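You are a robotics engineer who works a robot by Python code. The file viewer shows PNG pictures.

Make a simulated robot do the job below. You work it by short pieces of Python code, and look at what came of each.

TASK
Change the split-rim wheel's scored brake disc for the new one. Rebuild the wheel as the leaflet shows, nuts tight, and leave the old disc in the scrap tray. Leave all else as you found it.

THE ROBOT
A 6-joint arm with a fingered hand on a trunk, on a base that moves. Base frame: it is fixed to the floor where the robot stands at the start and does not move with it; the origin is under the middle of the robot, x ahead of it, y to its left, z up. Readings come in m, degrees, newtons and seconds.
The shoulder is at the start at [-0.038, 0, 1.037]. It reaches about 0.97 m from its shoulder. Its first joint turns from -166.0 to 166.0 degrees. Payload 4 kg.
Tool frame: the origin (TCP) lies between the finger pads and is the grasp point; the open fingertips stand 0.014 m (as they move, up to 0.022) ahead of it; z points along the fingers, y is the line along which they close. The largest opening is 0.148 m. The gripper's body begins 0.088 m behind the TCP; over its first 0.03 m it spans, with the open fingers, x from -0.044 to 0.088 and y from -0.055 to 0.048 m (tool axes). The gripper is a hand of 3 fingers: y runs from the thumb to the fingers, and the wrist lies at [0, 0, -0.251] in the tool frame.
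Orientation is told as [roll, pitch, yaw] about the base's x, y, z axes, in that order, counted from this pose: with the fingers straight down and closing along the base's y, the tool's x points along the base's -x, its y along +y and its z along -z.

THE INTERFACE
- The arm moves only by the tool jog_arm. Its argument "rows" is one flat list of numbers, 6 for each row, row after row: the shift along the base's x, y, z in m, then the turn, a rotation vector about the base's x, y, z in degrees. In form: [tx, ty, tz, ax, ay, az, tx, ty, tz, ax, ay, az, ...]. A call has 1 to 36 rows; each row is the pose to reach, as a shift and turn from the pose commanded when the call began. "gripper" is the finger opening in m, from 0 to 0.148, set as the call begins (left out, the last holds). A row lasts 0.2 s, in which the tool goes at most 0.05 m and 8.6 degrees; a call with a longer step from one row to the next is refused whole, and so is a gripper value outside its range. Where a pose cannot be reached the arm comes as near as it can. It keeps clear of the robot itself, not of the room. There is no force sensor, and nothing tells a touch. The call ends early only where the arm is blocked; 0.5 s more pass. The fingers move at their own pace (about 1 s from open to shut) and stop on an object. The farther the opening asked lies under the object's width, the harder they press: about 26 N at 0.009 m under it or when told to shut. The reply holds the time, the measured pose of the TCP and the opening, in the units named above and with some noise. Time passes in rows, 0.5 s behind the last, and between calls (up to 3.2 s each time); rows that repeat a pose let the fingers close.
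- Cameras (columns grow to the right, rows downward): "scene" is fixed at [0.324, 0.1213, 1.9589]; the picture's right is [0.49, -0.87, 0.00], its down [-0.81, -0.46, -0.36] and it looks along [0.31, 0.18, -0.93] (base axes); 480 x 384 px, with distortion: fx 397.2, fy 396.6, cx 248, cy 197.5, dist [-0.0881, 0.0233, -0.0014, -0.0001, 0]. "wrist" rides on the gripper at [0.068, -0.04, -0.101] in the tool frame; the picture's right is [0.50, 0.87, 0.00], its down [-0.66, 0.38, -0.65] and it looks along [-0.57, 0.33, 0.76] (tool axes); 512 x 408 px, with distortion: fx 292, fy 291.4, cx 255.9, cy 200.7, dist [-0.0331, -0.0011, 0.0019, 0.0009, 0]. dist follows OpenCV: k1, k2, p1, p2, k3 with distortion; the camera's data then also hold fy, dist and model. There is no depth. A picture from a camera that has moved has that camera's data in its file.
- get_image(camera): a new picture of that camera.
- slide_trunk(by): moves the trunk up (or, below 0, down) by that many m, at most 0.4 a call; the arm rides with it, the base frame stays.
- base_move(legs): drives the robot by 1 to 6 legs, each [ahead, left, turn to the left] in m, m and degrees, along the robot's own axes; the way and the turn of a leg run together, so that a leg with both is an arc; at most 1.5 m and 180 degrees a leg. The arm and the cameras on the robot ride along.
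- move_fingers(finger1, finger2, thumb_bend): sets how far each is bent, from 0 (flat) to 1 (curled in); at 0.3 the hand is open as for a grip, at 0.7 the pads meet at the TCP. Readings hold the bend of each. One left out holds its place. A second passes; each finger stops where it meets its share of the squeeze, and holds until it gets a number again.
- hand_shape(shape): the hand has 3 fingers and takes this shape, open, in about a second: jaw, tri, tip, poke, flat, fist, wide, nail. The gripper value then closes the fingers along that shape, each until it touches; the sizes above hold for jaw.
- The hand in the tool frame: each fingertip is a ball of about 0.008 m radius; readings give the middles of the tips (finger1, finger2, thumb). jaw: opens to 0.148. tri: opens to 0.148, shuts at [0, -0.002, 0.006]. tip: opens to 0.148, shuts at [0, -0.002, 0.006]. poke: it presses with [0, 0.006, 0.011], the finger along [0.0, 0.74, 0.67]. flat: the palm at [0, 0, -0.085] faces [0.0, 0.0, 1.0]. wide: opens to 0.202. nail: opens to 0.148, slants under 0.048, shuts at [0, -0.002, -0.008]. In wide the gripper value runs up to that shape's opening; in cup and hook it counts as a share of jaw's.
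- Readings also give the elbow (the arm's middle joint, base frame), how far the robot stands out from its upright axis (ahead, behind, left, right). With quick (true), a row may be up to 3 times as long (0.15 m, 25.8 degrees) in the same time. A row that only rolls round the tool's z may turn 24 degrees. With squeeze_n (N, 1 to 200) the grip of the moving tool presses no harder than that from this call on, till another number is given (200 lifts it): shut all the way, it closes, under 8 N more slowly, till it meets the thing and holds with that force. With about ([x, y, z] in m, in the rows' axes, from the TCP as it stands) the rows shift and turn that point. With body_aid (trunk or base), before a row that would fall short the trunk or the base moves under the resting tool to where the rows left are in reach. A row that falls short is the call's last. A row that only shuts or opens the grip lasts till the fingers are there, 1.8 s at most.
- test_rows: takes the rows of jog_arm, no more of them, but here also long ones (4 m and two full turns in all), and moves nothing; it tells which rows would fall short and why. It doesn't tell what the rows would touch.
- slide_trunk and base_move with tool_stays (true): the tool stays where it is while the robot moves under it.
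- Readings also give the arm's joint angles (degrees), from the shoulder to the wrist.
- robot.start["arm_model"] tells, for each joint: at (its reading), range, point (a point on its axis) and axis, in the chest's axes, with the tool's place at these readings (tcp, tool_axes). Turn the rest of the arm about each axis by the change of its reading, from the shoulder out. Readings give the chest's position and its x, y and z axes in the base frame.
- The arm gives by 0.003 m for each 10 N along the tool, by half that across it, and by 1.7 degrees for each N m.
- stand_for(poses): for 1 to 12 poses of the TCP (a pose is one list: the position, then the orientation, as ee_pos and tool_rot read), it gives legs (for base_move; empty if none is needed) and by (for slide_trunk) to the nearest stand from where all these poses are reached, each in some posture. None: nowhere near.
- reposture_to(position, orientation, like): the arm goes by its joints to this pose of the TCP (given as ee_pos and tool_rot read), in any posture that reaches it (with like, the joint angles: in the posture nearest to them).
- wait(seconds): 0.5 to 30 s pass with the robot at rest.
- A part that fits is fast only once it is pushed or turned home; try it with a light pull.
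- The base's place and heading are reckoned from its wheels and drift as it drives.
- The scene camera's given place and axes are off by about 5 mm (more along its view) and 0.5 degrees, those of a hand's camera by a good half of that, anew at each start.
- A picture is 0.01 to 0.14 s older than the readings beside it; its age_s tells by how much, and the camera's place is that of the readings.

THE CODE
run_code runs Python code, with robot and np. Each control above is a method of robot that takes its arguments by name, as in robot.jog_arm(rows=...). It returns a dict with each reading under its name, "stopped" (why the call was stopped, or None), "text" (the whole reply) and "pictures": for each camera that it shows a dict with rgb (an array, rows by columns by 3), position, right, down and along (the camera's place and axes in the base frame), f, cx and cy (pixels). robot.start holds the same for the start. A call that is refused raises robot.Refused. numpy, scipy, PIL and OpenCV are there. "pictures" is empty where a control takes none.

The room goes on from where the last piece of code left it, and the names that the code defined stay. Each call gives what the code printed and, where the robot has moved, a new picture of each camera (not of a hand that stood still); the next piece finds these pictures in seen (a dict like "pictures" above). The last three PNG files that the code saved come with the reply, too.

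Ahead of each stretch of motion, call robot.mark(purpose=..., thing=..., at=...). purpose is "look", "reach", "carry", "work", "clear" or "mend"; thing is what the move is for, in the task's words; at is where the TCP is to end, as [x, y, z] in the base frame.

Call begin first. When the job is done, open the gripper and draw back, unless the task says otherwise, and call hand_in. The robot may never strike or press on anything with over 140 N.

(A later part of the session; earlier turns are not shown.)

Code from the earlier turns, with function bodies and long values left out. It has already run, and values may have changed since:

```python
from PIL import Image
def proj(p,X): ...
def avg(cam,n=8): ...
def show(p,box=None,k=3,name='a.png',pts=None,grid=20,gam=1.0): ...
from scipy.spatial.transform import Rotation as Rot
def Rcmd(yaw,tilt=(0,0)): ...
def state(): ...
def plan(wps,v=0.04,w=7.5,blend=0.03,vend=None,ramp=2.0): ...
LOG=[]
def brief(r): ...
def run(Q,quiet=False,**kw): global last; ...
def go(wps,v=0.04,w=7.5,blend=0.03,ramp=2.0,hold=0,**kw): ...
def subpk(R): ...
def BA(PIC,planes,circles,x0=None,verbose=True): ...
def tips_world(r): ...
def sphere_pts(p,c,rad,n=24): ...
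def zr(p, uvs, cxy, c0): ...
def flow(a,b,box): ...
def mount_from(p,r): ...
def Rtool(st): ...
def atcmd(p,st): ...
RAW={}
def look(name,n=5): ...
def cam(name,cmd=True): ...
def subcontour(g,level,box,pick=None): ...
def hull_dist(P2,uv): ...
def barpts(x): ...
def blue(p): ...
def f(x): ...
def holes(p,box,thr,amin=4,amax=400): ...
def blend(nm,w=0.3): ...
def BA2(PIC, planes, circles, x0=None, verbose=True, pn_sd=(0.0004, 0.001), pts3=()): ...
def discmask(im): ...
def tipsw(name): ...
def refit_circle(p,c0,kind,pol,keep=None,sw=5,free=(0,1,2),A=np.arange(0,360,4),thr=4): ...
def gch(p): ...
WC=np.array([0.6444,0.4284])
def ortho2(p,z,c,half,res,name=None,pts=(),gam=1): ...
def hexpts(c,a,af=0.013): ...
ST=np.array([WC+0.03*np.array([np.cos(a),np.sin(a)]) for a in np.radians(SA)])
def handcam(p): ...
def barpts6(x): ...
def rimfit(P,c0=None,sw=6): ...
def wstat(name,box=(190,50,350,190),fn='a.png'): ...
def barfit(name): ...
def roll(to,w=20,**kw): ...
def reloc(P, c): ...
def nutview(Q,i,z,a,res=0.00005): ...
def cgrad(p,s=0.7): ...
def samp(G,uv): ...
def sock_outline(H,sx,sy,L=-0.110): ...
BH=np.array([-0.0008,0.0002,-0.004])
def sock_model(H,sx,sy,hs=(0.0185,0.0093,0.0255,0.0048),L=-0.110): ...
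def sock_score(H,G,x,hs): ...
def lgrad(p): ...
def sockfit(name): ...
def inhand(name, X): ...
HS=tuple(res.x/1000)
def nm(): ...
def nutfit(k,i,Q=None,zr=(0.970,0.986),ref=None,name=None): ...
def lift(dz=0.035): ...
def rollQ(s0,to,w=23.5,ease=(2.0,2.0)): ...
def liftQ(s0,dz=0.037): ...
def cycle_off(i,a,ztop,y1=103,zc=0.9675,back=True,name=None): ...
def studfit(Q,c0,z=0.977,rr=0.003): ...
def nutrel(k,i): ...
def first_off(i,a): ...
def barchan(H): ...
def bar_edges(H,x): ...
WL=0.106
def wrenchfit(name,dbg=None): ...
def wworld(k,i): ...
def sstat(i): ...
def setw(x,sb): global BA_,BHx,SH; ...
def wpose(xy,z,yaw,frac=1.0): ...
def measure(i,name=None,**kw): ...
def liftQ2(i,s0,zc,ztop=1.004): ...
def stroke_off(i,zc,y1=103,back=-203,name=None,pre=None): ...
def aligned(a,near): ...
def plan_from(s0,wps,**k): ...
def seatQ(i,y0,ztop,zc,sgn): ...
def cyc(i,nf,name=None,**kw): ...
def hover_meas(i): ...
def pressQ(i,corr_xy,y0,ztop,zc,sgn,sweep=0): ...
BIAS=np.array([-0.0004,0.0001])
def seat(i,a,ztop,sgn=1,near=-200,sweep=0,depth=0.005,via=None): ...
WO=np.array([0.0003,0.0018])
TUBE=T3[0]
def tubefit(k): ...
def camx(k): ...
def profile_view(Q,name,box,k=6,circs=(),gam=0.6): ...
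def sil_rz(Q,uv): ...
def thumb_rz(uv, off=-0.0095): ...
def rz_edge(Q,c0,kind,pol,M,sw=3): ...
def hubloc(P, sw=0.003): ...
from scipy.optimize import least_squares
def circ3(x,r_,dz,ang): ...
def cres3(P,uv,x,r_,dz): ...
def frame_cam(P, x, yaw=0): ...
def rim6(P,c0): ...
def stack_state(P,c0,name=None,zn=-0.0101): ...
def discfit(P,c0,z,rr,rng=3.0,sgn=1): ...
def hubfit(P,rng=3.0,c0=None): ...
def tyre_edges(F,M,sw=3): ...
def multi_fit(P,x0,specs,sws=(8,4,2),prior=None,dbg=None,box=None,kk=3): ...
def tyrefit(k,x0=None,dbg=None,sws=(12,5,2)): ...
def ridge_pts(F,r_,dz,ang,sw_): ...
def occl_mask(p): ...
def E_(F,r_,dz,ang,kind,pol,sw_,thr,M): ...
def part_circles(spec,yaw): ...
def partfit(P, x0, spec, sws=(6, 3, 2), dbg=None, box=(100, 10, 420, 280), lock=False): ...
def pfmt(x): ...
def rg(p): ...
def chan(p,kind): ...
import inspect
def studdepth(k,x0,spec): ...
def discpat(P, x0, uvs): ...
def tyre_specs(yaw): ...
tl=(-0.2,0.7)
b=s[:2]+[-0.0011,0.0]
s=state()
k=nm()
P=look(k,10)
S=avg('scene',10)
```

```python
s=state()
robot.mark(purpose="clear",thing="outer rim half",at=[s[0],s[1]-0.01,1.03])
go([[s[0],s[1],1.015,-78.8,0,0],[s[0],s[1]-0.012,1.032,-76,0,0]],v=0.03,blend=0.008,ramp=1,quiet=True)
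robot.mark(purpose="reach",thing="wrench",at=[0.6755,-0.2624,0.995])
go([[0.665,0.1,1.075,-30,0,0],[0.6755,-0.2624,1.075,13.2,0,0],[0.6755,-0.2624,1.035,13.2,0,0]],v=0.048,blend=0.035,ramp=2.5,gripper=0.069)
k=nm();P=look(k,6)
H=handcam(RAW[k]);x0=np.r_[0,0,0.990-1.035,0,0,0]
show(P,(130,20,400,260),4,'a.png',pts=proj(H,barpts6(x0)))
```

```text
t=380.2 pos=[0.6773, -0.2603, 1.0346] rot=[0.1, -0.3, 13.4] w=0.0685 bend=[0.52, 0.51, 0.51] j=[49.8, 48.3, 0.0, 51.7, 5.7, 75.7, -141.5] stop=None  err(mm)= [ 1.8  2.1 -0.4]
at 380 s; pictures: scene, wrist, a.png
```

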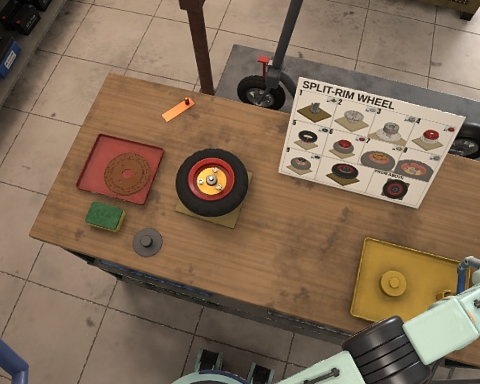

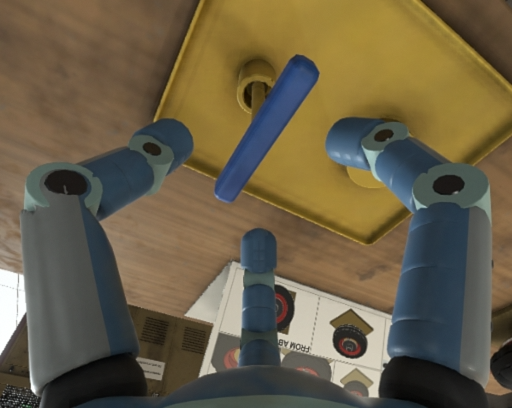

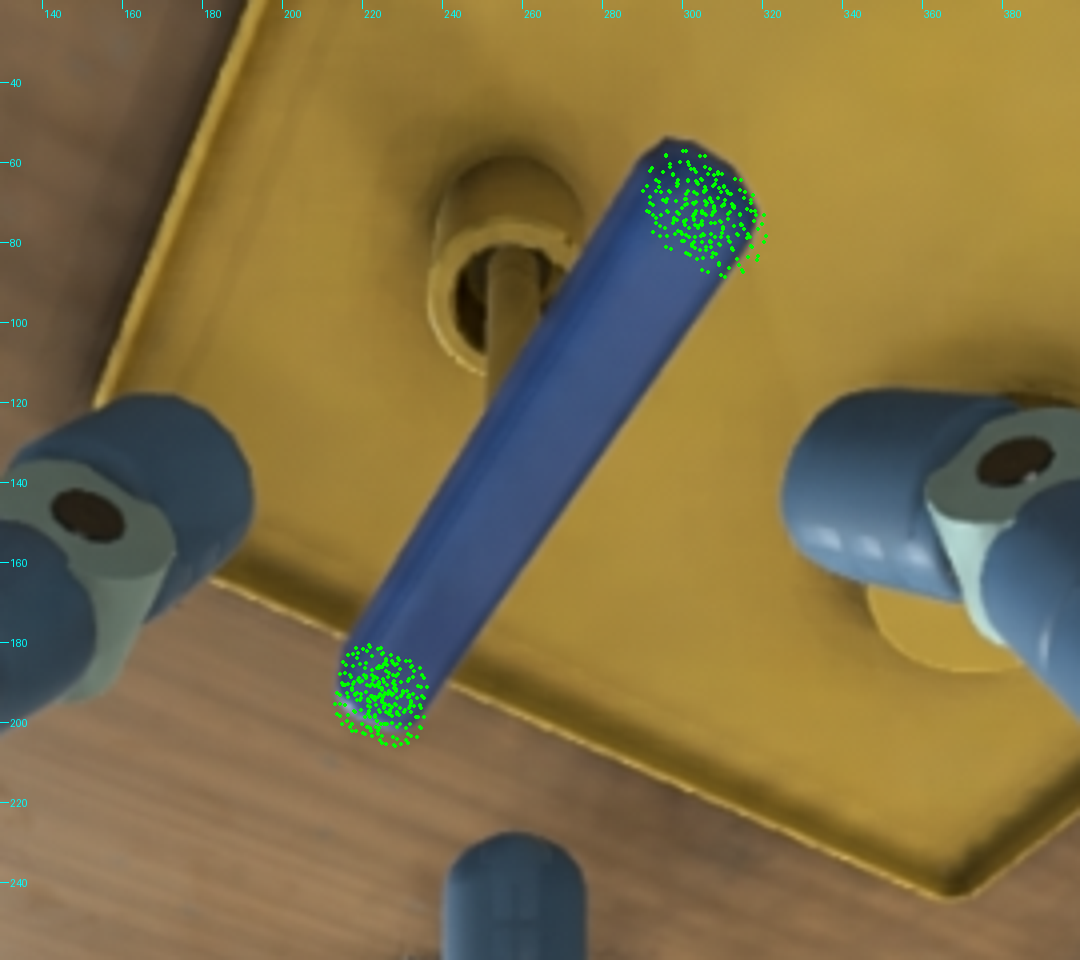

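```python
xb=x0.copy()
for it in range(3):
    e=bar_edges(H,xb)
    s_=least_squares(lambda v:hull_dist(proj(H,barpts6(np.r_[v[0],v[1],x0[2],0,0,v[2]])),e),[xb[0],xb[1],xb[5]],x_scale=[.001,.001,.02],loss='soft_l1',f_scale=.4);xb[[0,1,5]]=s_.x
print(np.round(xb[:2]*1000,1),np.degrees(xb[5]),len(e))
s=state();bc=s[:2]+Rcmd(13.2).apply([*xb[:2],0])[:2];yb=13.2+np.degrees(xb[5]);print(bc,yb)
assert np.linalg.norm(xb[:2])<0.005 and abs(yb-13.2)<5
go([[bc[0],bc[1],0.9945,yb,0,0]],v=0.018,quiet=True)
r=robot.move_fingers(finger1=0.62,finger2=0.62,thumb_bend=0.76);last=r;print(brief(r))
k=nm();P=look(k,5);show(P,(130,20,400,280),4,'a.png');show(cam('W15'),(130,20,400,280),4,'b.png')
```

```text
[-0.7 -1.6] 0.44653049873449824 127
[ 0.6751 -0.2642] 13.646530498734498
t=382.7 pos=[0.6764, -0.2629, 0.995] rot=[0.0, -0.3, 13.7] w=0.0186 bend=[0.6, 0.6, 0.69] j=[49.5, 50.3, 0.0, 54.5, 5.7, 70.7, -142.1] stop=None
at 383 s; pictures: scene, wrist, a.png, b.png
```

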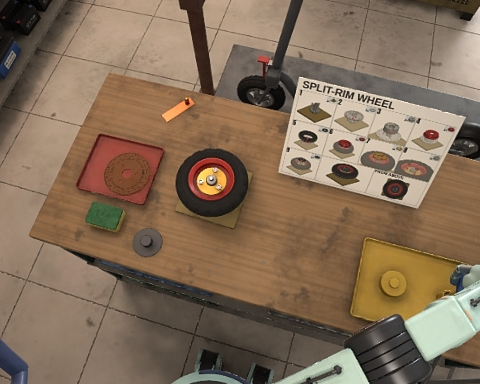

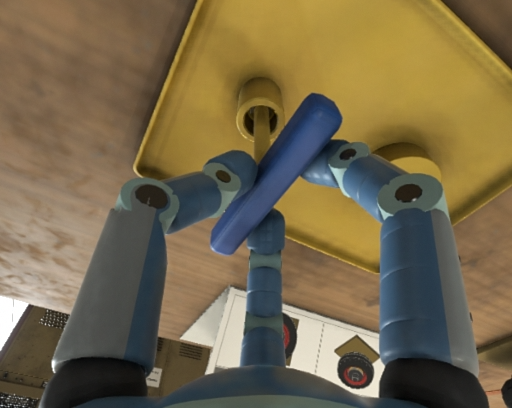

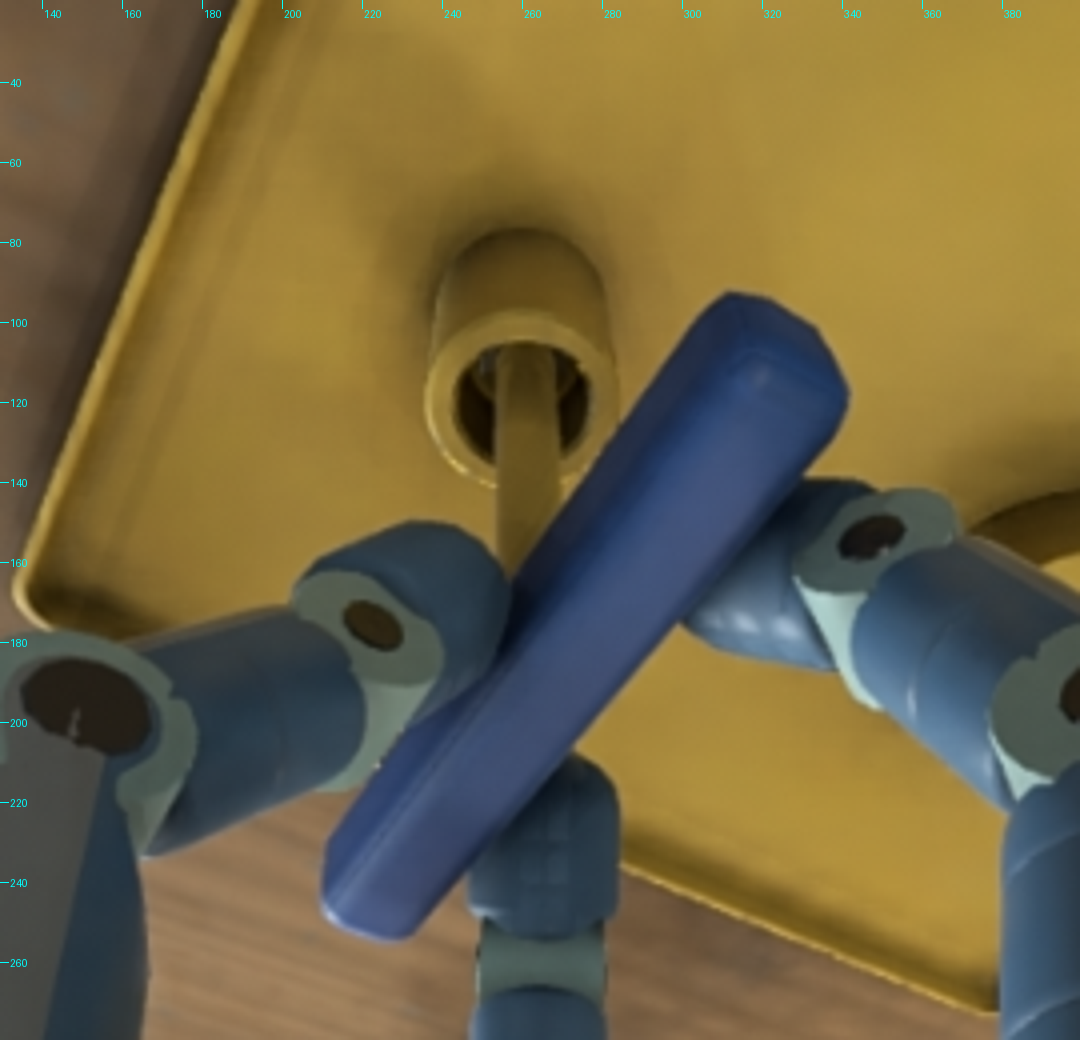

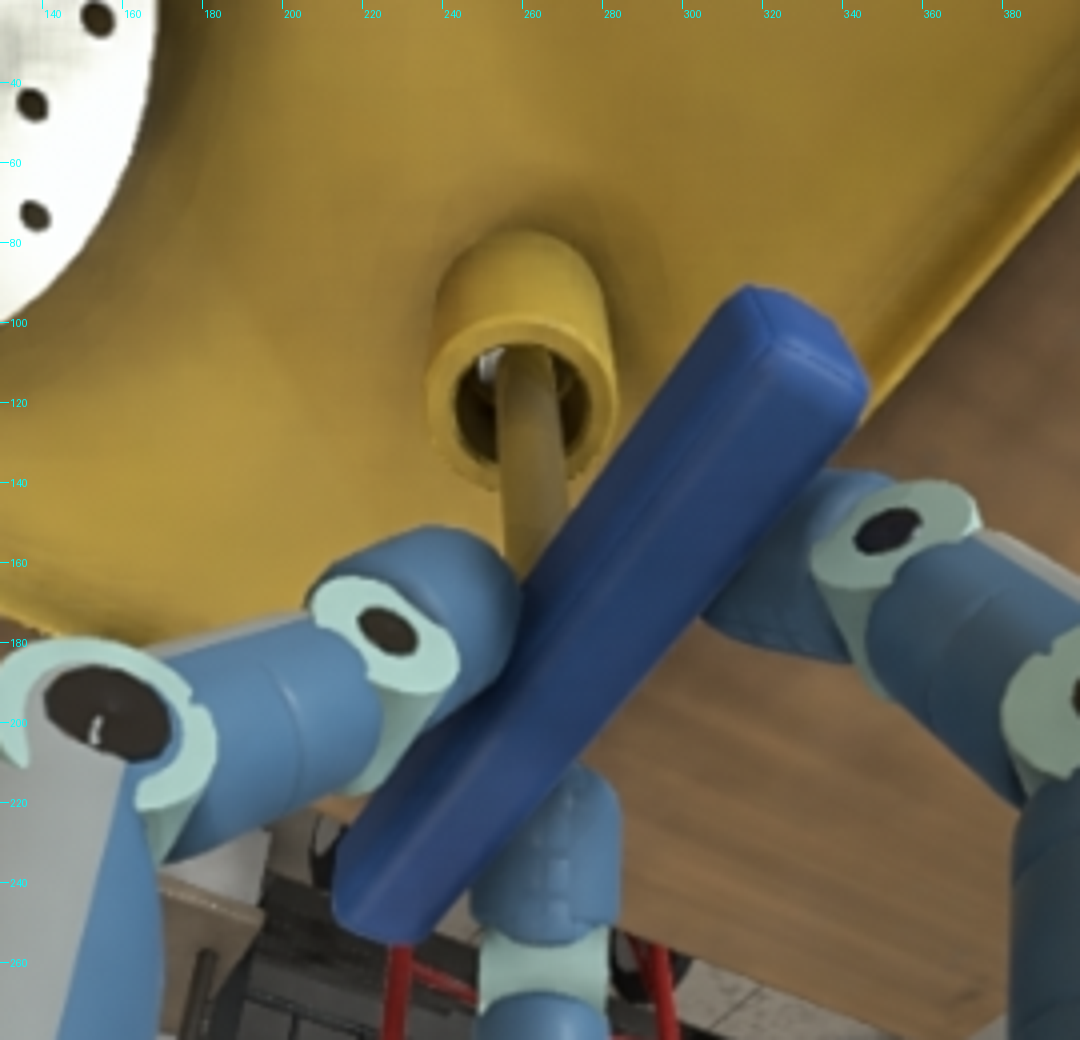

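```python
s=state();N=ST[0]+WO
robot.mark(purpose="carry",thing="wrench",at=[N[0],N[1],1.087])
go([[s[0],s[1],1.06,s[3],0,0],[s[0],s[1]+0.03,1.135,s[3]+4,0,0],[N[0],N[1],1.135,92,0,0],[N[0],N[1],1.117,96,0,0]],v=0.042,blend=0.022,ramp=3,hold=0)
nf=measure(0,'a.png');print(nf,aligned(nf[1],75))
print(last["joints allow a turn about the tool's z of"])
```

```text
t=387.8 pos=[0.6736, 0.4392, 1.1166] rot=[-0.3, -0.4, 95.9] w=0.0175 bend=[0.61, 0.61, 0.7] j=[-18.0, 34.8, 0.0, 59.5, -1.9, 78.9, -154.8] stop=None  err(mm)= [-0.5  3.2 -0.4]
W220 nut 0 [0.9779, 11.3, 31.9] [0.22 0.16] rel stud -0.4 bar [ 1.4 -1.1 -5.2] [4.9 1.9 0.3] SH [  -2.1    8.  -110.7] rim [ 2.2 -0.4 -0.4] t 387.8
(np.float64(0.9779), np.float64(11.3), np.float64(31.9), array([0.22, 0.16])) 100.95802014503816
[320.0, -10.0]
at 388 s; pictures: scene, wrist, a.png
```

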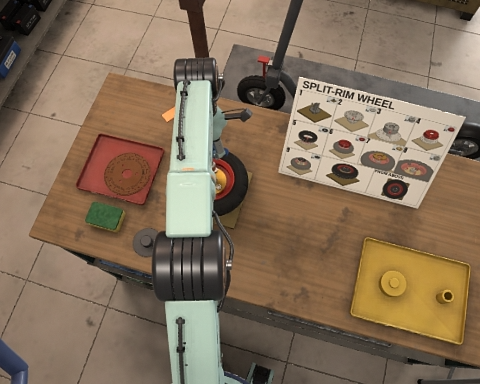

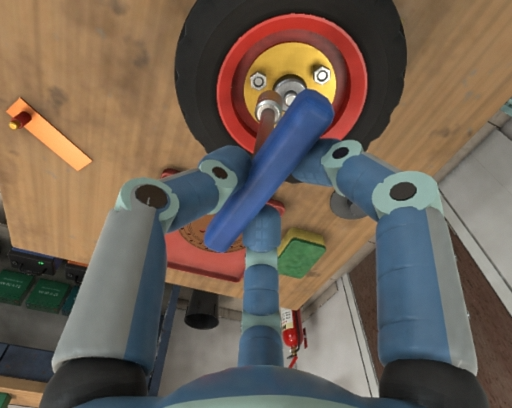

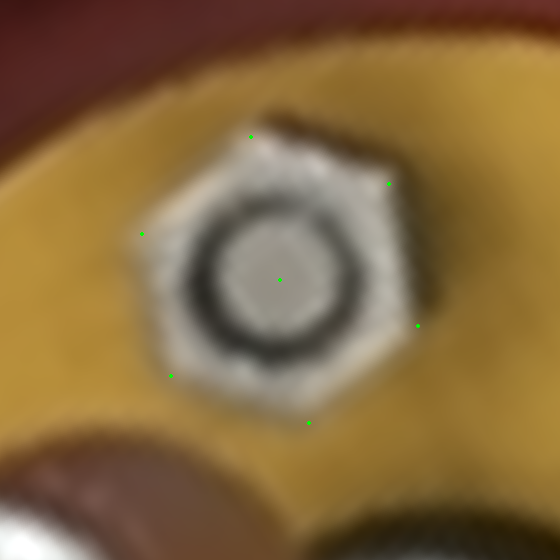

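```python
def seat2(i,a,ztop,off=None,near=80,depth=0.0055,via=None,sweep=0):
    sgn=-1;zc=max(ztop-depth,0.9672);y0=aligned(a,near);zh=max(ztop,0.977)+0.002
    N=ST[i]+(WO if off is None else off);yh=min(y0+2,104.5)
    Q=plan(([wpose(N,via,yh)] if via else [])+[wpose(N,zh+0.006,yh),wpose(N,zh,yh)],v=0.018,w=8,blend=0.012 if via else 0.003,ramp=2)
    run(Q,quiet=True)
    return press2(i,y0,ztop,zc,zh,N,sweep)
def press2(i,y0,ztop,zc,zh,N,sweep=0):
    x,sb,sw=hover_meas(i)
    cx=-(sw[:2]-ST[i]-BIAS)+(N-ST[i]-WO);dz=zh-sw[2]
    Q=pressQ(i,cx,y0,ztop,zc,-1,sweep);Q[:,2]+=np.clip(dz,-0.002,0.002)*0.5;Q[:,3]=np.minimum(Q[:,3],104.5)
    run(Q,quiet=True);x,sb,sw,k=sstat(i)
    return sw[2]<ztop-0.0022,zc,sw
robot.mark(purpose="work",thing="nuts",at=[*(ST[0]+WO),1.083])
ok,zc,sw=seat2(0,nf[1],nf[0],off=np.array([0.0018,0.0]));print(ok,zc,sw,state())
show(cam(list(RAW)[-1]),(200,50,360,200),6,'a.png');show(cam(list(RAW)[-2]),(200,50,360,200),6,'b.png')
```

```text
W221 bar [ 1.5 -1.  -5.6] [5.1 1.8 0.4] sock [  -1.8    8.4 -111.2] | off stud [1.2 0.4] z 0.9792 rim [ 0.1 -0.1  0.2] yaw 103.0 [[0.0201, 0.0129, 0.0059], [-0.0206, 0.0137, 0.0056], [-0.0002, -0.0123, 0.0079]]
W222 bar [ 1.4 -1.2 -4.6] [2.  1.2 0.5] sock [  -0.9    2.6 -110.5] | off stud [-1.4  0.5] z 0.9781 rim [-1.   0.6 -4.6] yaw 87.0 [[0.0201, 0.0129, 0.0059], [-0.0193, 0.0136, 0.006], [-0.0002, -0.0123, 0.0079]]
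False 0.9724 [0.6725 0.4347 0.9781] [ 0.6741  0.436   1.0839 86.958   0.      0.    ]
at 390 s; pictures: scene, wrist, a.png, b.png
```

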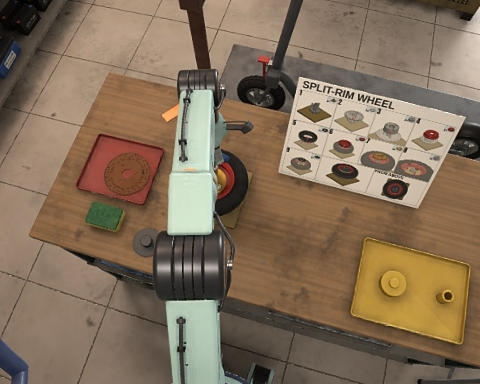

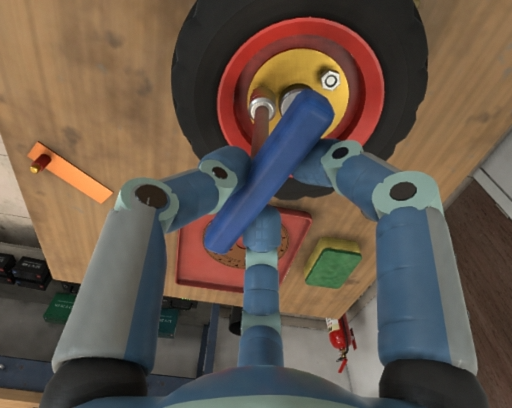

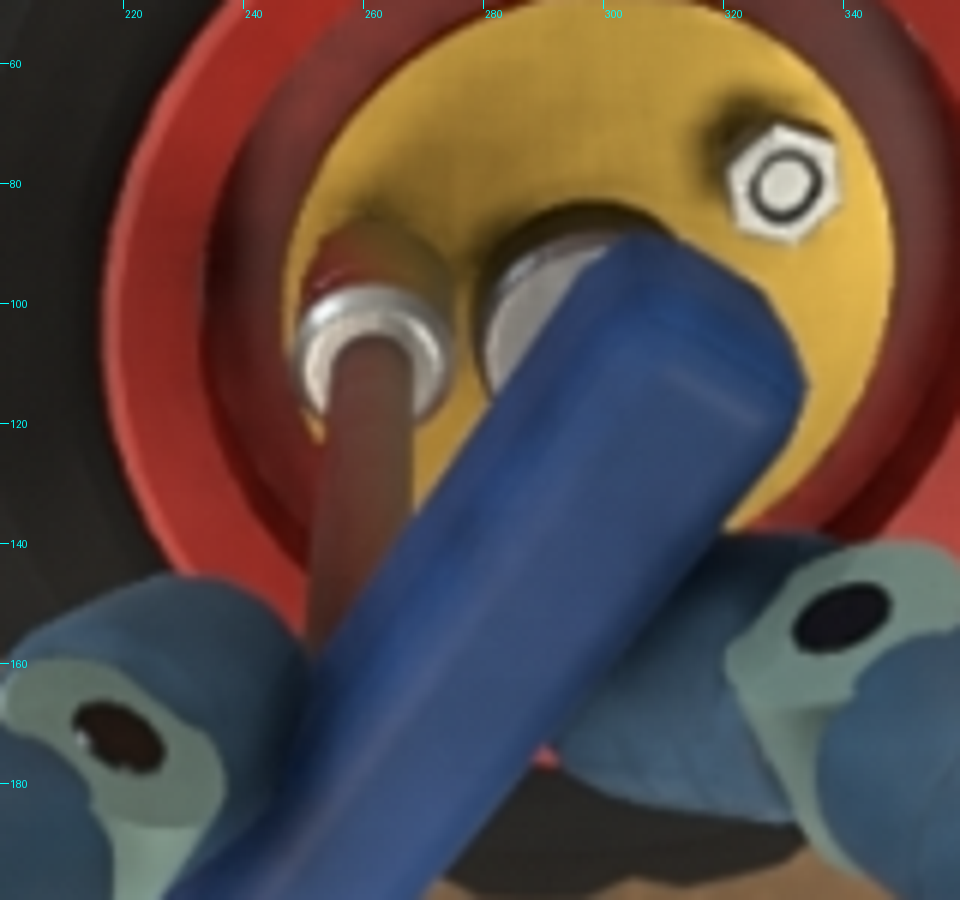

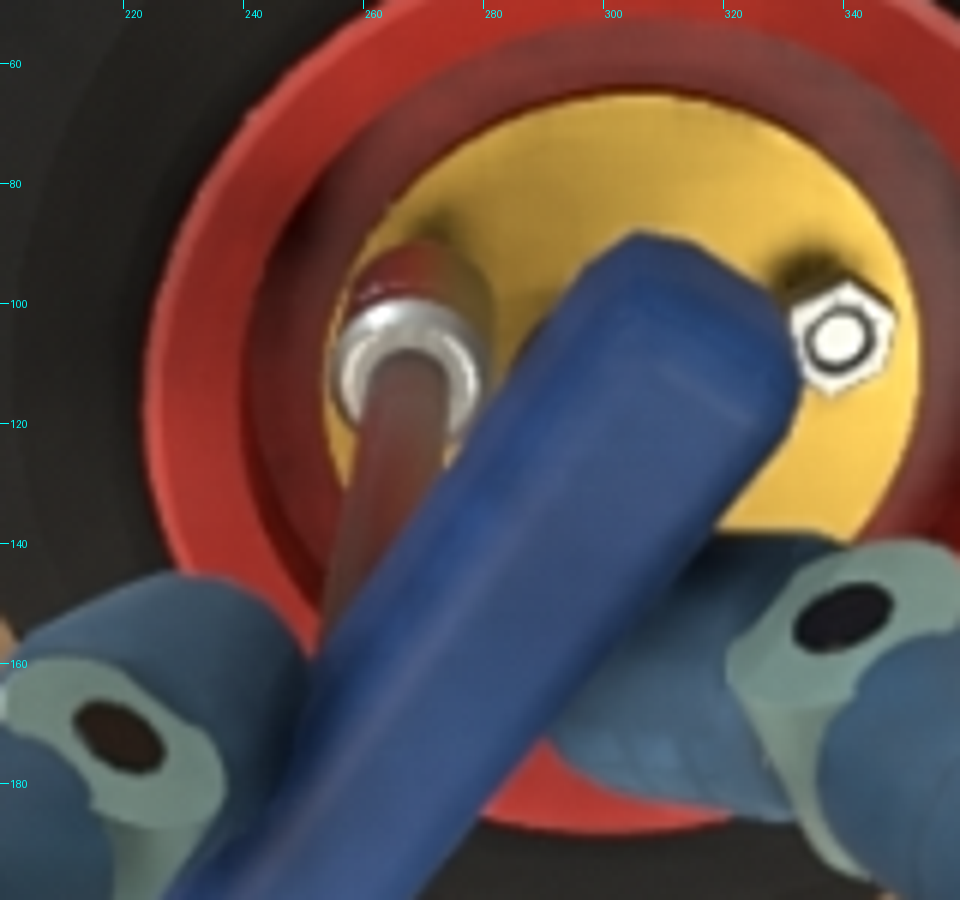

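```python
robot.mark(purpose="mend",thing="nuts",at=[*(ST[0]+WO),1.115])
N=ST[0]+WO
run([wpose(N,0.982,89,0.5),wpose(N,0.992,93,0.3),wpose(N,1.001,97,0.1),wpose(N,1.004,99,0)],quiet=True)
nf=measure(0,'a.png');print(nf,aligned(nf[1],75))
```

```text
W223 nut 0 [0.9776, 56.4, 27.3] [0.28 0.23] rel stud -0.5 bar [ 1.6 -1.2 -5.3] [4.7 1.2 0.4] SH [  -0.8    7.4 -110.9] rim [-0.2  0.8  0.5] t 391.5
(np.float64(0.9776), np.float64(56.4), np.float64(27.3), array([0.28, 0.23])) 86.04853169683601
at 392 s; pictures: scene, wrist, a.png
```

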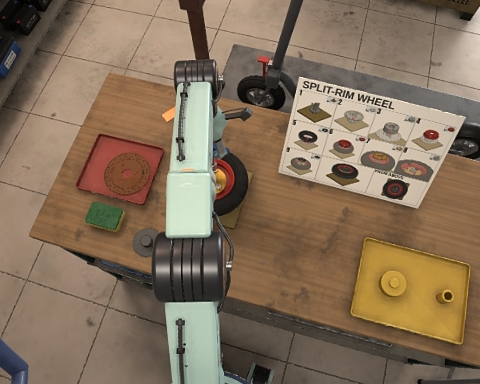

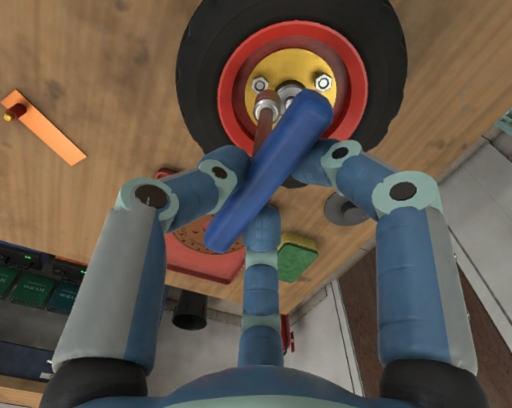

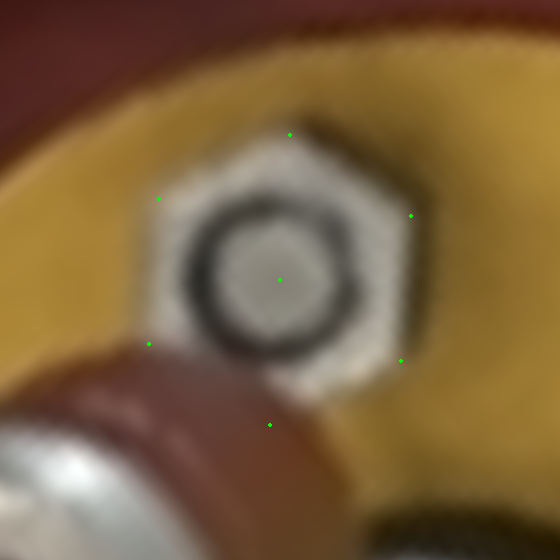

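```python
robot.mark(purpose="work",thing="nuts",at=[*(ST[0]+WO),1.083])
i=0;y0=aligned(nf[1],80);N=ST[0]+[0.0004,0.0002];zh=0.9797
run(plan([wpose(N,zh+0.006,y0),wpose(N,zh,y0)],v=0.018,w=8,blend=0.003,ramp=2),quiet=True)
k=nm();look(k,6);x,sb,sw=wworld(k,0)
show(cam(k),(230,70,310,140),12,'a.png',gam=0.8)
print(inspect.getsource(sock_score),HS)
```

```text
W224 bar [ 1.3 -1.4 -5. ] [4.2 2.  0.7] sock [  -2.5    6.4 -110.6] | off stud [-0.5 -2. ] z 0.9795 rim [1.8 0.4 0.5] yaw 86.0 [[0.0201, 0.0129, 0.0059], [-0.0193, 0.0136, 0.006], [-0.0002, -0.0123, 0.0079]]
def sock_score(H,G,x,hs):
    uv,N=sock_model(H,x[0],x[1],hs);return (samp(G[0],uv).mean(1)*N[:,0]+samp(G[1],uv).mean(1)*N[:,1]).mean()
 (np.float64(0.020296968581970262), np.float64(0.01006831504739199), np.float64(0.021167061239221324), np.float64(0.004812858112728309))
at 393 s; pictures: scene, wrist, a.png
```

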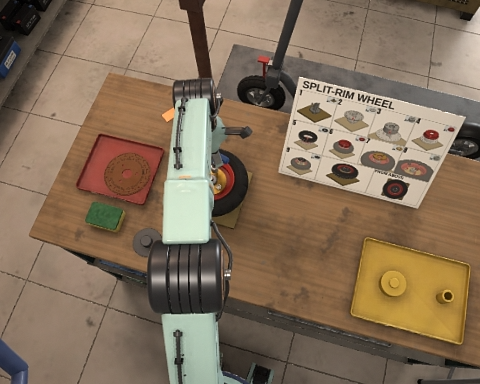

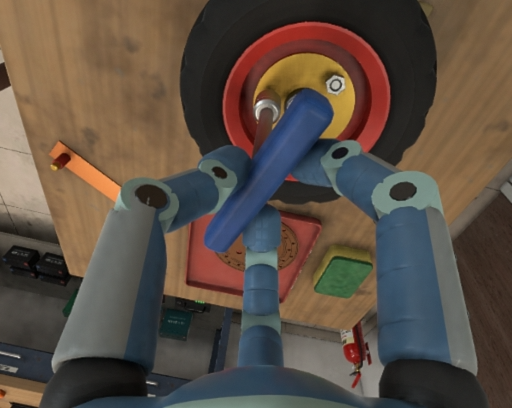

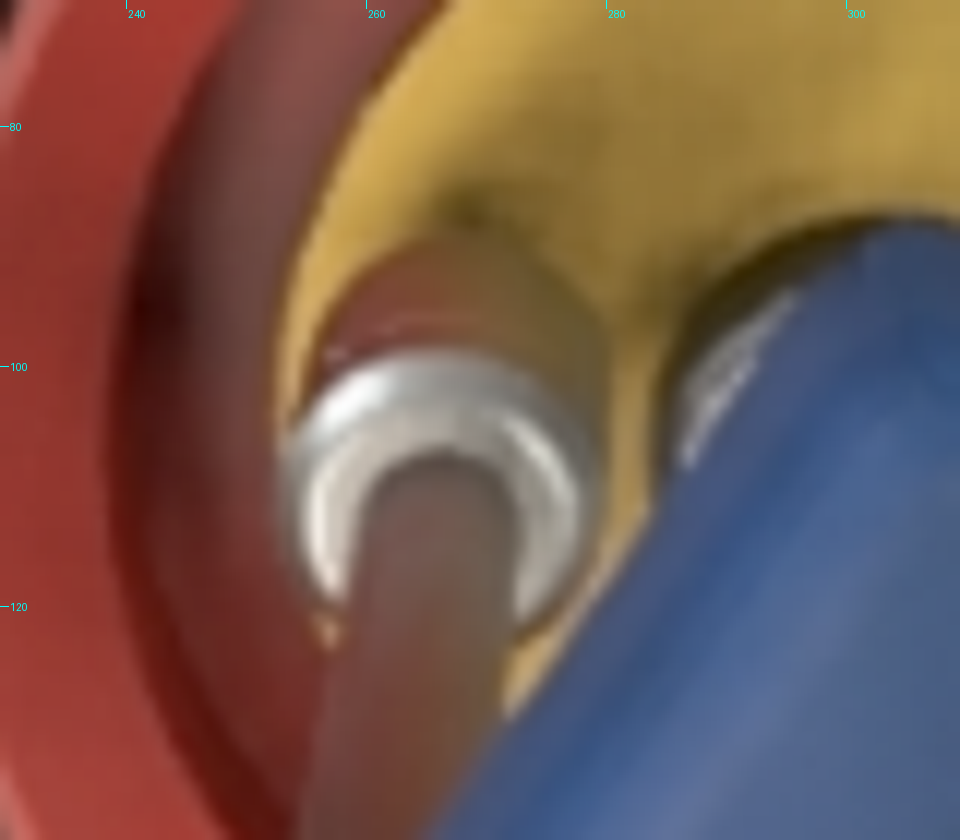

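```python
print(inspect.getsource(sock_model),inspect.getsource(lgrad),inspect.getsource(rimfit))
ims=[]
for q in ['W220','W221','W222','W223','W224','W150']:
    H=handcam(RAW[q]);sxy,sc_=sockfit(q);uv,N_=sock_model(H,sxy[0],sxy[1],HS);x,sb,m,n=wrenchfit(q)
    R=Rot.from_rotvec(x[3:]);bt=proj(H,sb+R.apply(np.c_[0.010*np.cos(np.radians(np.arange(0,360,20))),0.010*np.sin(np.radians(np.arange(0,360,20))),np.zeros(18)]))
    show(H,(240,78,295,133),9,'t.png',pts=np.vstack([uv.reshape(-1,2),bt]),gam=0.8,grid=0);ims.append(np.array(Image.open('t.png')));print(q,np.round(sxy*1000,1),round(sc_,2),np.round(sb*1000,1))
Image.fromarray(np.vstack([np.hstack(ims[:3]),np.hstack(ims[3:])])).save('a.png')
```

```text
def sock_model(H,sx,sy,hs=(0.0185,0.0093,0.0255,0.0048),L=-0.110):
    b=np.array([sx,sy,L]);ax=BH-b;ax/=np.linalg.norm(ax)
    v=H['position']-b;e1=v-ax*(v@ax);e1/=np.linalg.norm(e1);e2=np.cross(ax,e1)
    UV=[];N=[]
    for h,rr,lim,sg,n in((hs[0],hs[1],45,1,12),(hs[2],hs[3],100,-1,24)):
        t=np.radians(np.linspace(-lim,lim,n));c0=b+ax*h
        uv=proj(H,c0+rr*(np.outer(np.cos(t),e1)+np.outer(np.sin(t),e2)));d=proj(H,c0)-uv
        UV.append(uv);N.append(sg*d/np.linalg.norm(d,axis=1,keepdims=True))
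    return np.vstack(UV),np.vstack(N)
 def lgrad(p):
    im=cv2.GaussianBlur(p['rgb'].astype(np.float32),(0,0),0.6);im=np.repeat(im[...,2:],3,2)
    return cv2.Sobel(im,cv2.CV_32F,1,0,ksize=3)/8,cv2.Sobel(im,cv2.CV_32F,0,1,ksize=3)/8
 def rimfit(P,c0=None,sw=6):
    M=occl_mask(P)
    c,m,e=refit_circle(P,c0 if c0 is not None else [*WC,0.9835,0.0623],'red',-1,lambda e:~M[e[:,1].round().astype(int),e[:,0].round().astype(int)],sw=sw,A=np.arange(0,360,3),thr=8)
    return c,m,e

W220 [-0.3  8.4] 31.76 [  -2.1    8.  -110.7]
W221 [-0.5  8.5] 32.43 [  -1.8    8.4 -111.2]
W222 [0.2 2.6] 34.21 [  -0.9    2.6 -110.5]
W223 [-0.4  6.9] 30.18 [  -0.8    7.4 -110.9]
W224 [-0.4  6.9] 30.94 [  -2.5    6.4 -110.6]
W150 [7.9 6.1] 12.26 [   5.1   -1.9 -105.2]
at 393 s; pictures: t.png, a.png
```

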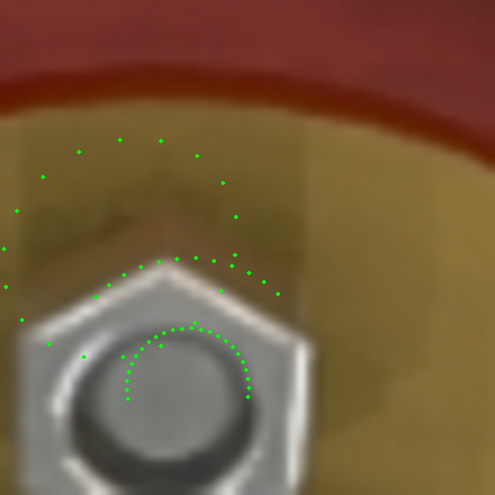

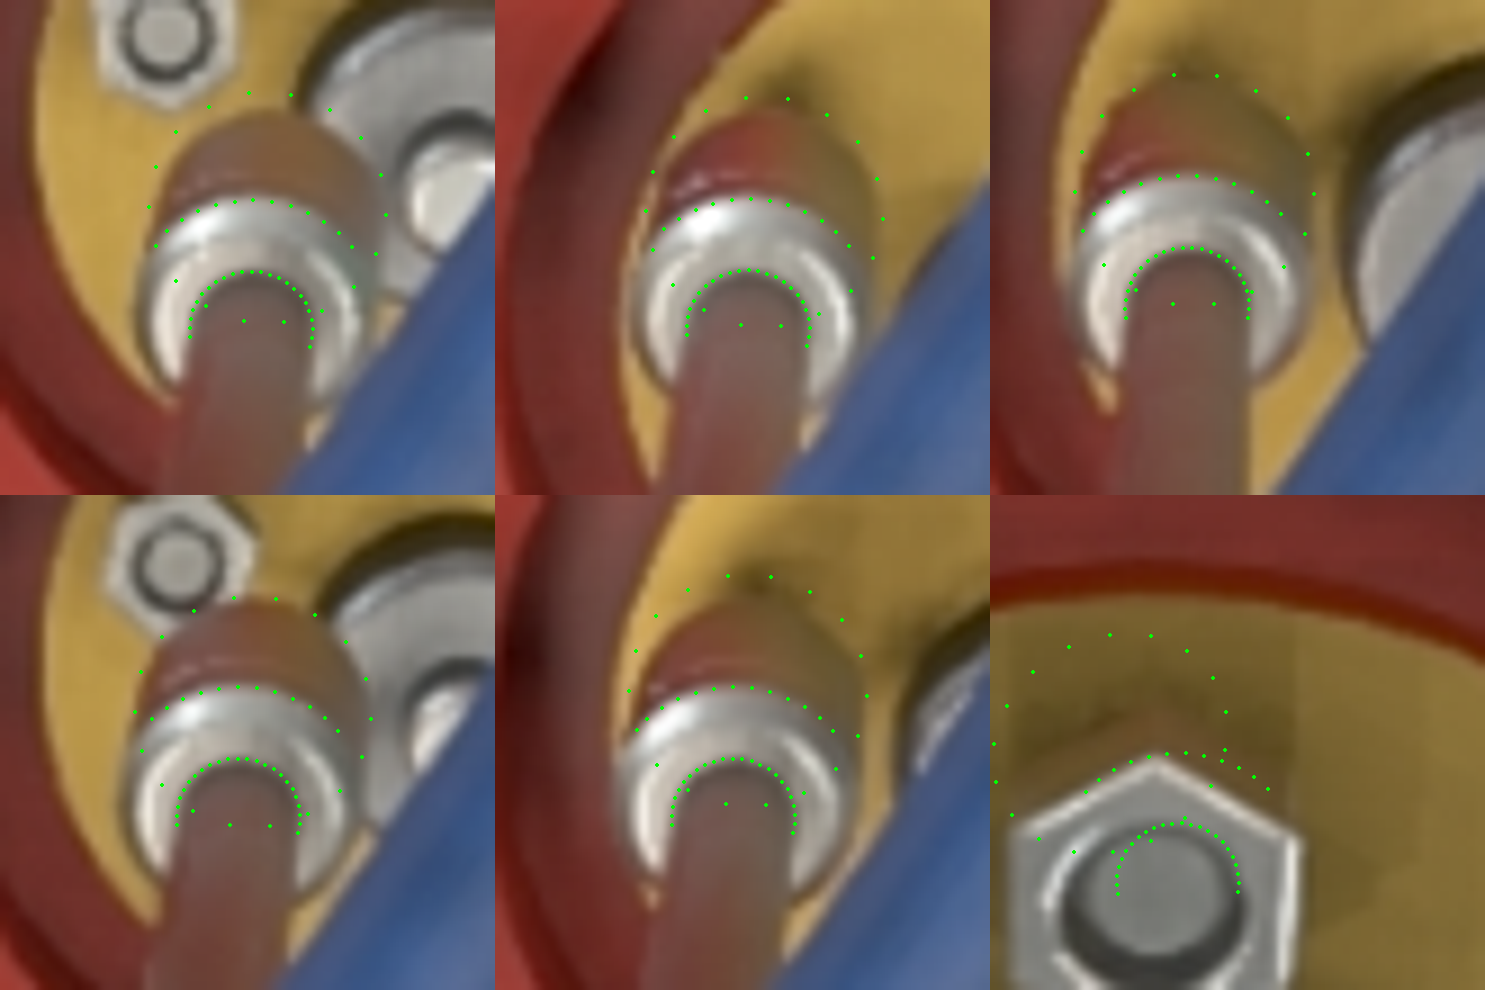

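```python
def wrenchfit(name,dbg=None):
    H=handcam(RAW[name]);sxy,q=sockfit(name)
    b=np.r_[sxy,-0.110];ax=(BH-b)/np.linalg.norm(BH-b);uvs=proj(H,b+ax*0.021)[0]
    x=np.r_[0,0,-0.004,np.arctan2(sxy[1],0.106),-np.arctan2(sxy[0],0.106),-0.03]
    b0=barfit(name);x[0],x[1],x[2],x[5]=b0[0]/1000,b0[1]/1000,b0[2]/1000,np.radians(b0[5])
    for it in range(3):
        e=bar_edges(H,x)
        def f(x): return np.r_[hull_dist(proj(H,barpts6(x)),e),40*(proj(H,x[:3]+Rot.from_rotvec(x[3:]).apply([0,0,-WL+0.021]))[0]-uvs)]
        s=least_squares(f,x,x_scale=[.001]*3+[.02]*3,loss='soft_l1',f_scale=.4);x=s.x
    if dbg: show(H,(190,70,360,270),4,dbg,pts=e)
    return x,x[:3]+Rot.from_rotvec(x[3:]).apply([0,0,-WL]),np.median(abs(s.fun)),len(e)
def wworld(k,i,quiet=False):
    x,sb,m,n=wrenchfit(k);st=RAW[k]['st'];c=rimfit(cam(k))[0]
    sw=Rcmd(st[3],st[4:]).apply(sb)+st[:3]-(c[:3]-[*WC,0.9835])
    print(k,'bar',np.round(x[:3]*1000,1),np.round(np.degrees(x[3:]),1),'sock',np.round(sb*1000,1),'| off stud',np.round((sw[:2]-ST[i])*1000,1),'z %.4f'%sw[2],'rim',np.round((c[:3]-[*WC,0.9835])*1000,1),'yaw %.1f'%st[3],'res %.2f'%m)
    return x,sb,sw
for q in RAW:
    st=RAW[q]['st'];t=RAW[q]['r']['time_s']
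    if 36<t<210 and st[2]<1.0895 and abs(st[4:]).max()<0.01:
        i=int(np.argmin(np.linalg.norm(ST-st[:2],axis=1)));print(i,end=' ')
        try: wworld(q,i)
        except Exception as ex: print(q,ex)
for q in ['W220','W221','W222','W223','W224']: wworld(q,0)
```

```text
0 W21 bar [ 0.4  0.5 -6.1] [ 1.2 -0.  -3.6] sock [   0.5    2.8 -112. ] | off stud [-0.4 -0.6] z 0.9673 rim [-0.1 -0.9 -2.5] yaw -150.0 res 0.30
0 W22 bar [ 0.5  0.4 -6.4] [-0.4 -0.2 -3. ] sock [   0.8   -0.5 -112.4] | off stud [-0.4  1. ] z 0.9666 rim [-0.8  1.  -2.1] yaw 100.0 res 0.39
0 W101 bar [ 0.4  0.  -6.5] [ 1.  -0.3 -2.7] sock [   0.9    2.  -112.5] | off stud [-1.   0.1] z 0.9664 rim [-1.1 -0.5 -1.5] yaw -193.0 res 0.21
0 W102 bar [ 0.5 -0.1 -6.7] [ 0.2  0.1 -2.5] sock [   0.4    0.2 -112.7] | off stud [-0.6  0.8] z 0.9666 rim [-0.4  0.7 -2. ] yaw 101.0 res 0.31
1 W110 bar [ 0.4 -1.9 -1.3] [ 2.3 -0.  -1.7] sock [   0.5    2.3 -107.2] | off stud [-0.5 -0.5] z 0.9730 rim [ 0.2 -0.6 -2.6] yaw -157.0 res 0.28
1 W111 bar [ 0.7 -1.4 -2.5] [ 1.6 -0.4 -5.8] sock [   1.7    1.5 -108.5] | off stud [-0.2 -1. ] z 0.9672 rim [ 0.  -0.   0.9] yaw -118.0 res 0.32
1 W112 bar [ 0.9 -0.7 -2.9] [ 0.2 -0.4 -7.4] sock [   1.8   -0.4 -108.9] | off stud [-0.3 -0.5] z 0.9673 rim [-1.6  0.3  0.3] yaw -118.0 res 0.32
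1 W113 bar [-2.2  2.2 -8.4] [ 1.1 -1.  -0.4] sock [  -0.5    4.3 -114.4] | off stud [-0.1 -1.2] z 0.9666 rim [0.7 0.9 0.5] yaw -125.0 res 0.44
1 W115 bar [-1.6 -1.1 -9.9] [ 1.3 -1.4 -2.5] sock [   1.     1.4 -115.9] | off stud [-0.9 -0.5] z 0.9681 rim [-0.1 -0.   0.1] yaw -188.8 res 0.30
1 W117 bar [-1.7 -1.7 -9.4] [ 1.2 -1.  -2.1] sock [   0.1    0.5 -115.3] | off stud [1.  0.2] z 0.9746 rim [-1.  -0.1 -4.5] yaw -186.0 res 0.36
1 W119 bar [-2.  -2.4 -8.5] [ 1.8 -1.3 -1.8] sock [   0.4    0.9 -114.4] | off stud [ 0.1 -0.1] z 0.9715 rim [-0.1 -0.1 -0.2] yaw -169.0 res 0.26
1 W122 bar [-1.9 -2.4 -9.7] [ 2.4 -1.2 -1.7] sock [   0.4    1.9 -115.6] | off stud [-0.5 -0.4] z 0.9690 rim [ 0.2 -0.9  0.2] yaw -182.7 res 0.30
1 W125 bar [ -1.8  -2.4 -10.3] [ 1.7 -1.2 -1.4] sock [   0.4    0.7 -116.2] | off stud [-0.7 -0.4] z 0.9720 rim [ 0.5  0.5 -0.2] yaw -186.0 res 0.29
1 W128 bar [ -1.8  -2.7 -10.4] [ 2.4 -1.2 -1.2] sock [   0.5    1.7 -116.2] | off stud [-0.8 -1.2] z 0.9712 rim [0.3 0.3 1. ] yaw -186.4 res 0.31
2 W131 bar [ -1.3  -2.3 -10.2] [ 1.9 -0.9 -8.4] sock [   0.6    1.1 -116.1] | off stud [ 0.  -0.7] z 0.9674 rim [-0.5  0.3 -0.2] yaw -182.7 res 0.29
2 W132 bar [ -1.2  -2.2 -10.6] [ 1.7 -0.7 -7.9] sock [   0.3    0.9 -116.5] | off stud [-0.  -1.2] z 0.9672 rim [ 0.4  1.  -0.4] yaw -152.7 res 0.30
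2 W135 bar [ -1.7  -2.5 -10.7] [ 1.7 -0.9 -3.5] sock [   0.     0.6 -116.7] | off stud [-0.3 -0.6] z 0.9685 rim [ 0.4  0.7 -0.7] yaw -188.8 res 0.29
2 W138 bar [ -1.7  -2.6 -10.8] [ 1.8 -1.2 -3.1] sock [   0.6    0.7 -116.7] | off stud [-0.4 -0.8] z 0.9697 rim [-0.1  0.8 -0.1] yaw -188.0 res 0.29
2 W141 bar [ -1.7  -2.7 -10.8] [ 2.3 -1.8 -3. ] sock [   1.6    1.4 -116.7] | off stud [ 0.  -0.9] z 0.9706 rim [-1.5  1.5 -0.4] yaw -187.7 res 0.29
2 W144 bar [ -1.8  -2.8 -10.4] [ 2.4 -1.  -2.8] sock [   0.1    1.5 -116.3] | off stud [-0.2 -0.6] z 0.9713 rim [0.2 0.9 0.6] yaw -185.1 res 0.30
Traceback (most recent call last):
  File "code167", line 18, in <module>
    st=RAW[q]['st'];t=RAW[q]['r']['time_s']
                      ~~~~~~^^^^^
KeyError: 'r'
at 393 s; pictures: none, as the robot has not moved
```

```python
for q in ['W220','W221','W222','W223','W224']: x,sb,sw=wworld(q,0)
BIAS=np.array([-0.0003,0.0008])
```

```text
W220 bar [ 1.7 -0.8 -5.9] [5.4 1.  0.1] sock [  -0.2    9.1 -111.4] | off stud [-10.9   1. ] z 1.0060 rim [ 2.2 -0.4 -0.4] yaw 96.0 res 0.45
W221 bar [ 1.7 -0.8 -6.2] [5.5 1.1 0.1] sock [  -0.3    9.3 -111.7] | off stud [0.1 1.6] z 0.9787 rim [ 0.1 -0.1  0.2] yaw 103.0 res 0.40
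W222 bar [ 1.5 -1.1 -4.9] [2.3 0.8 0.4] sock [   0.     3.2 -110.8] | off stud [-1.9  1.4] z 0.9778 rim [-1.   0.6 -4.6] yaw 87.0 res 0.38
W223 bar [ 1.6 -1.1 -5.4] [4.7 1.1 0.3] sock [  -0.5    7.6 -111. ] | off stud [-6.9 -0.7] z 1.0036 rim [-0.2  0.8  0.5] yaw 99.0 res 0.36
W224 bar [ 1.6 -1.1 -5.7] [4.7 1.  0.4] sock [  -0.4    7.7 -111.3] | off stud [-1.6  0.2] z 0.9787 rim [1.8 0.4 0.5] yaw 86.0 res 0.48
at 393 s; pictures: none, as the robot has not moved
```

```python
def press3(i,N,y0,ztop,zc,sw):
    # N: where the hover was aimed; sw: where the socket was seen
    N2=N-(sw[:2]-ST[i]-BIAS)
    Q=np.array([wpose(N2,z,y0+d) for z,d in zip([max(ztop,0.977)+0.0015,ztop-0.0008,(ztop+zc)/2-0.0005,zc],(0,0,-1,-2))]);Q[:,3]=np.minimum(Q[:,3],104.5)
    run(Q,quiet=True);x,sb,sw2,k=sstat(i)
    return sw2[2]<ztop-0.0028,N2,sw2
ok,N2,sw2=press3(0,N,y0,0.9777,0.9722,sw);print(ok)
```

```text
W225 bar [ 1.8 -1.  -6. ] [5.1 0.8 0.2] sock [   0.2    8.4 -111.6] | off stud [0.  0.7] z 0.9721 rim [ 0.8  1.2 -0.6] yaw 84.0 res 0.41
True
at 394 s; pictures: scene, wrist
```

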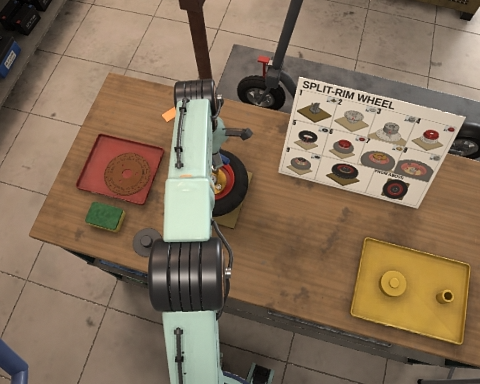

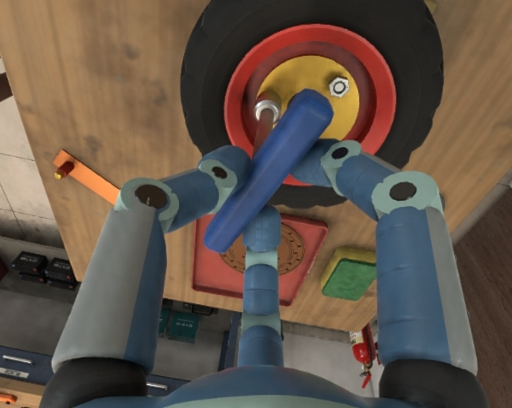

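```python
def untiltQ(i,zc,y):
    N=ST[i]+WO;return np.array([wpose(N,zc,y-5,0.5),wpose(N,zc,y-13,0)])
def liftQ3(i,y,zc,ztop=1.004):
    N=ST[i]+WO;dz=ztop-zc
    Q=[wpose(N,zc+0.0005,y+1,0.45),wpose(N,zc+0.003,y+2,0.8),wpose(N,zc+0.009,y+2,0.8)]
    if ztop>0.995: Q+=[wpose(N,zc+0.009+(dz-0.009)*0.45,y+2,0.6),wpose(N,zc+0.009+(dz-0.009)*0.85,y+4,0.25),wpose(N,ztop,y+9,0)]
    else: Q+=[wpose(N,(zc+0.009+ztop)/2+0.001,y+3,0.4),wpose(N,ztop,y+9,0)]
    return np.array(Q)
def turnQ(i,zc,ye,dz=-0.001,ease=(1.0,2.0)):
    s=state();Q=untiltQ(i,zc,s[3]) if abs(s[4:]).max()>0.01 else np.zeros((0,6))
    s0=Q[-1] if len(Q) else s
    R=rollQ(s0,ye,ease=ease);z2=max(zc+dz,0.9672);R[:,2]+=np.linspace(0,z2-zc,len(R))
    return np.r_[Q,R],z2
def stroke_on(i,zc,ye=-204,back=100,ztop=1.004):
    Q,z2=turnQ(i,zc,ye);Q=np.r_[Q,liftQ3(i,ye,z2,ztop)]
    if back is not None: Q2=rollQ(Q[-1],back,ease=(1.5,2.5))
    if back is not None and len(Q)+len(Q2)<=36: run(np.r_[Q,Q2],quiet=True)
    else:
        run(Q,quiet=True)
        if back is not None: run(Q2,quiet=True)
    return len(Q),len(Q2) if back is not None else 0
print(stroke_on(0,0.9722))
nf=measure(0,'a.png');print(nf,aligned(nf[1],80));TURN={0:15+86-(aligned(nf[1],100)-300)};print(TURN)
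```

```text
(21, 14)
W226 nut 0 [0.9763, 14.8, 30.1] [0.21 0.16] rel stud -1.6 bar [ 1.7 -1.7 -6.1] [4.3 1.1 0.5] SH [  -0.3    6.1 -111.7] rim [0.6 0.7 0.5] t 401.1
(np.float64(0.9763), np.float64(14.8), np.float64(30.1), array([0.21, 0.16])) 104.34360874246104
{0: np.float64(296.656391257539)}
at 401 s; pictures: scene, wrist, a.png
```

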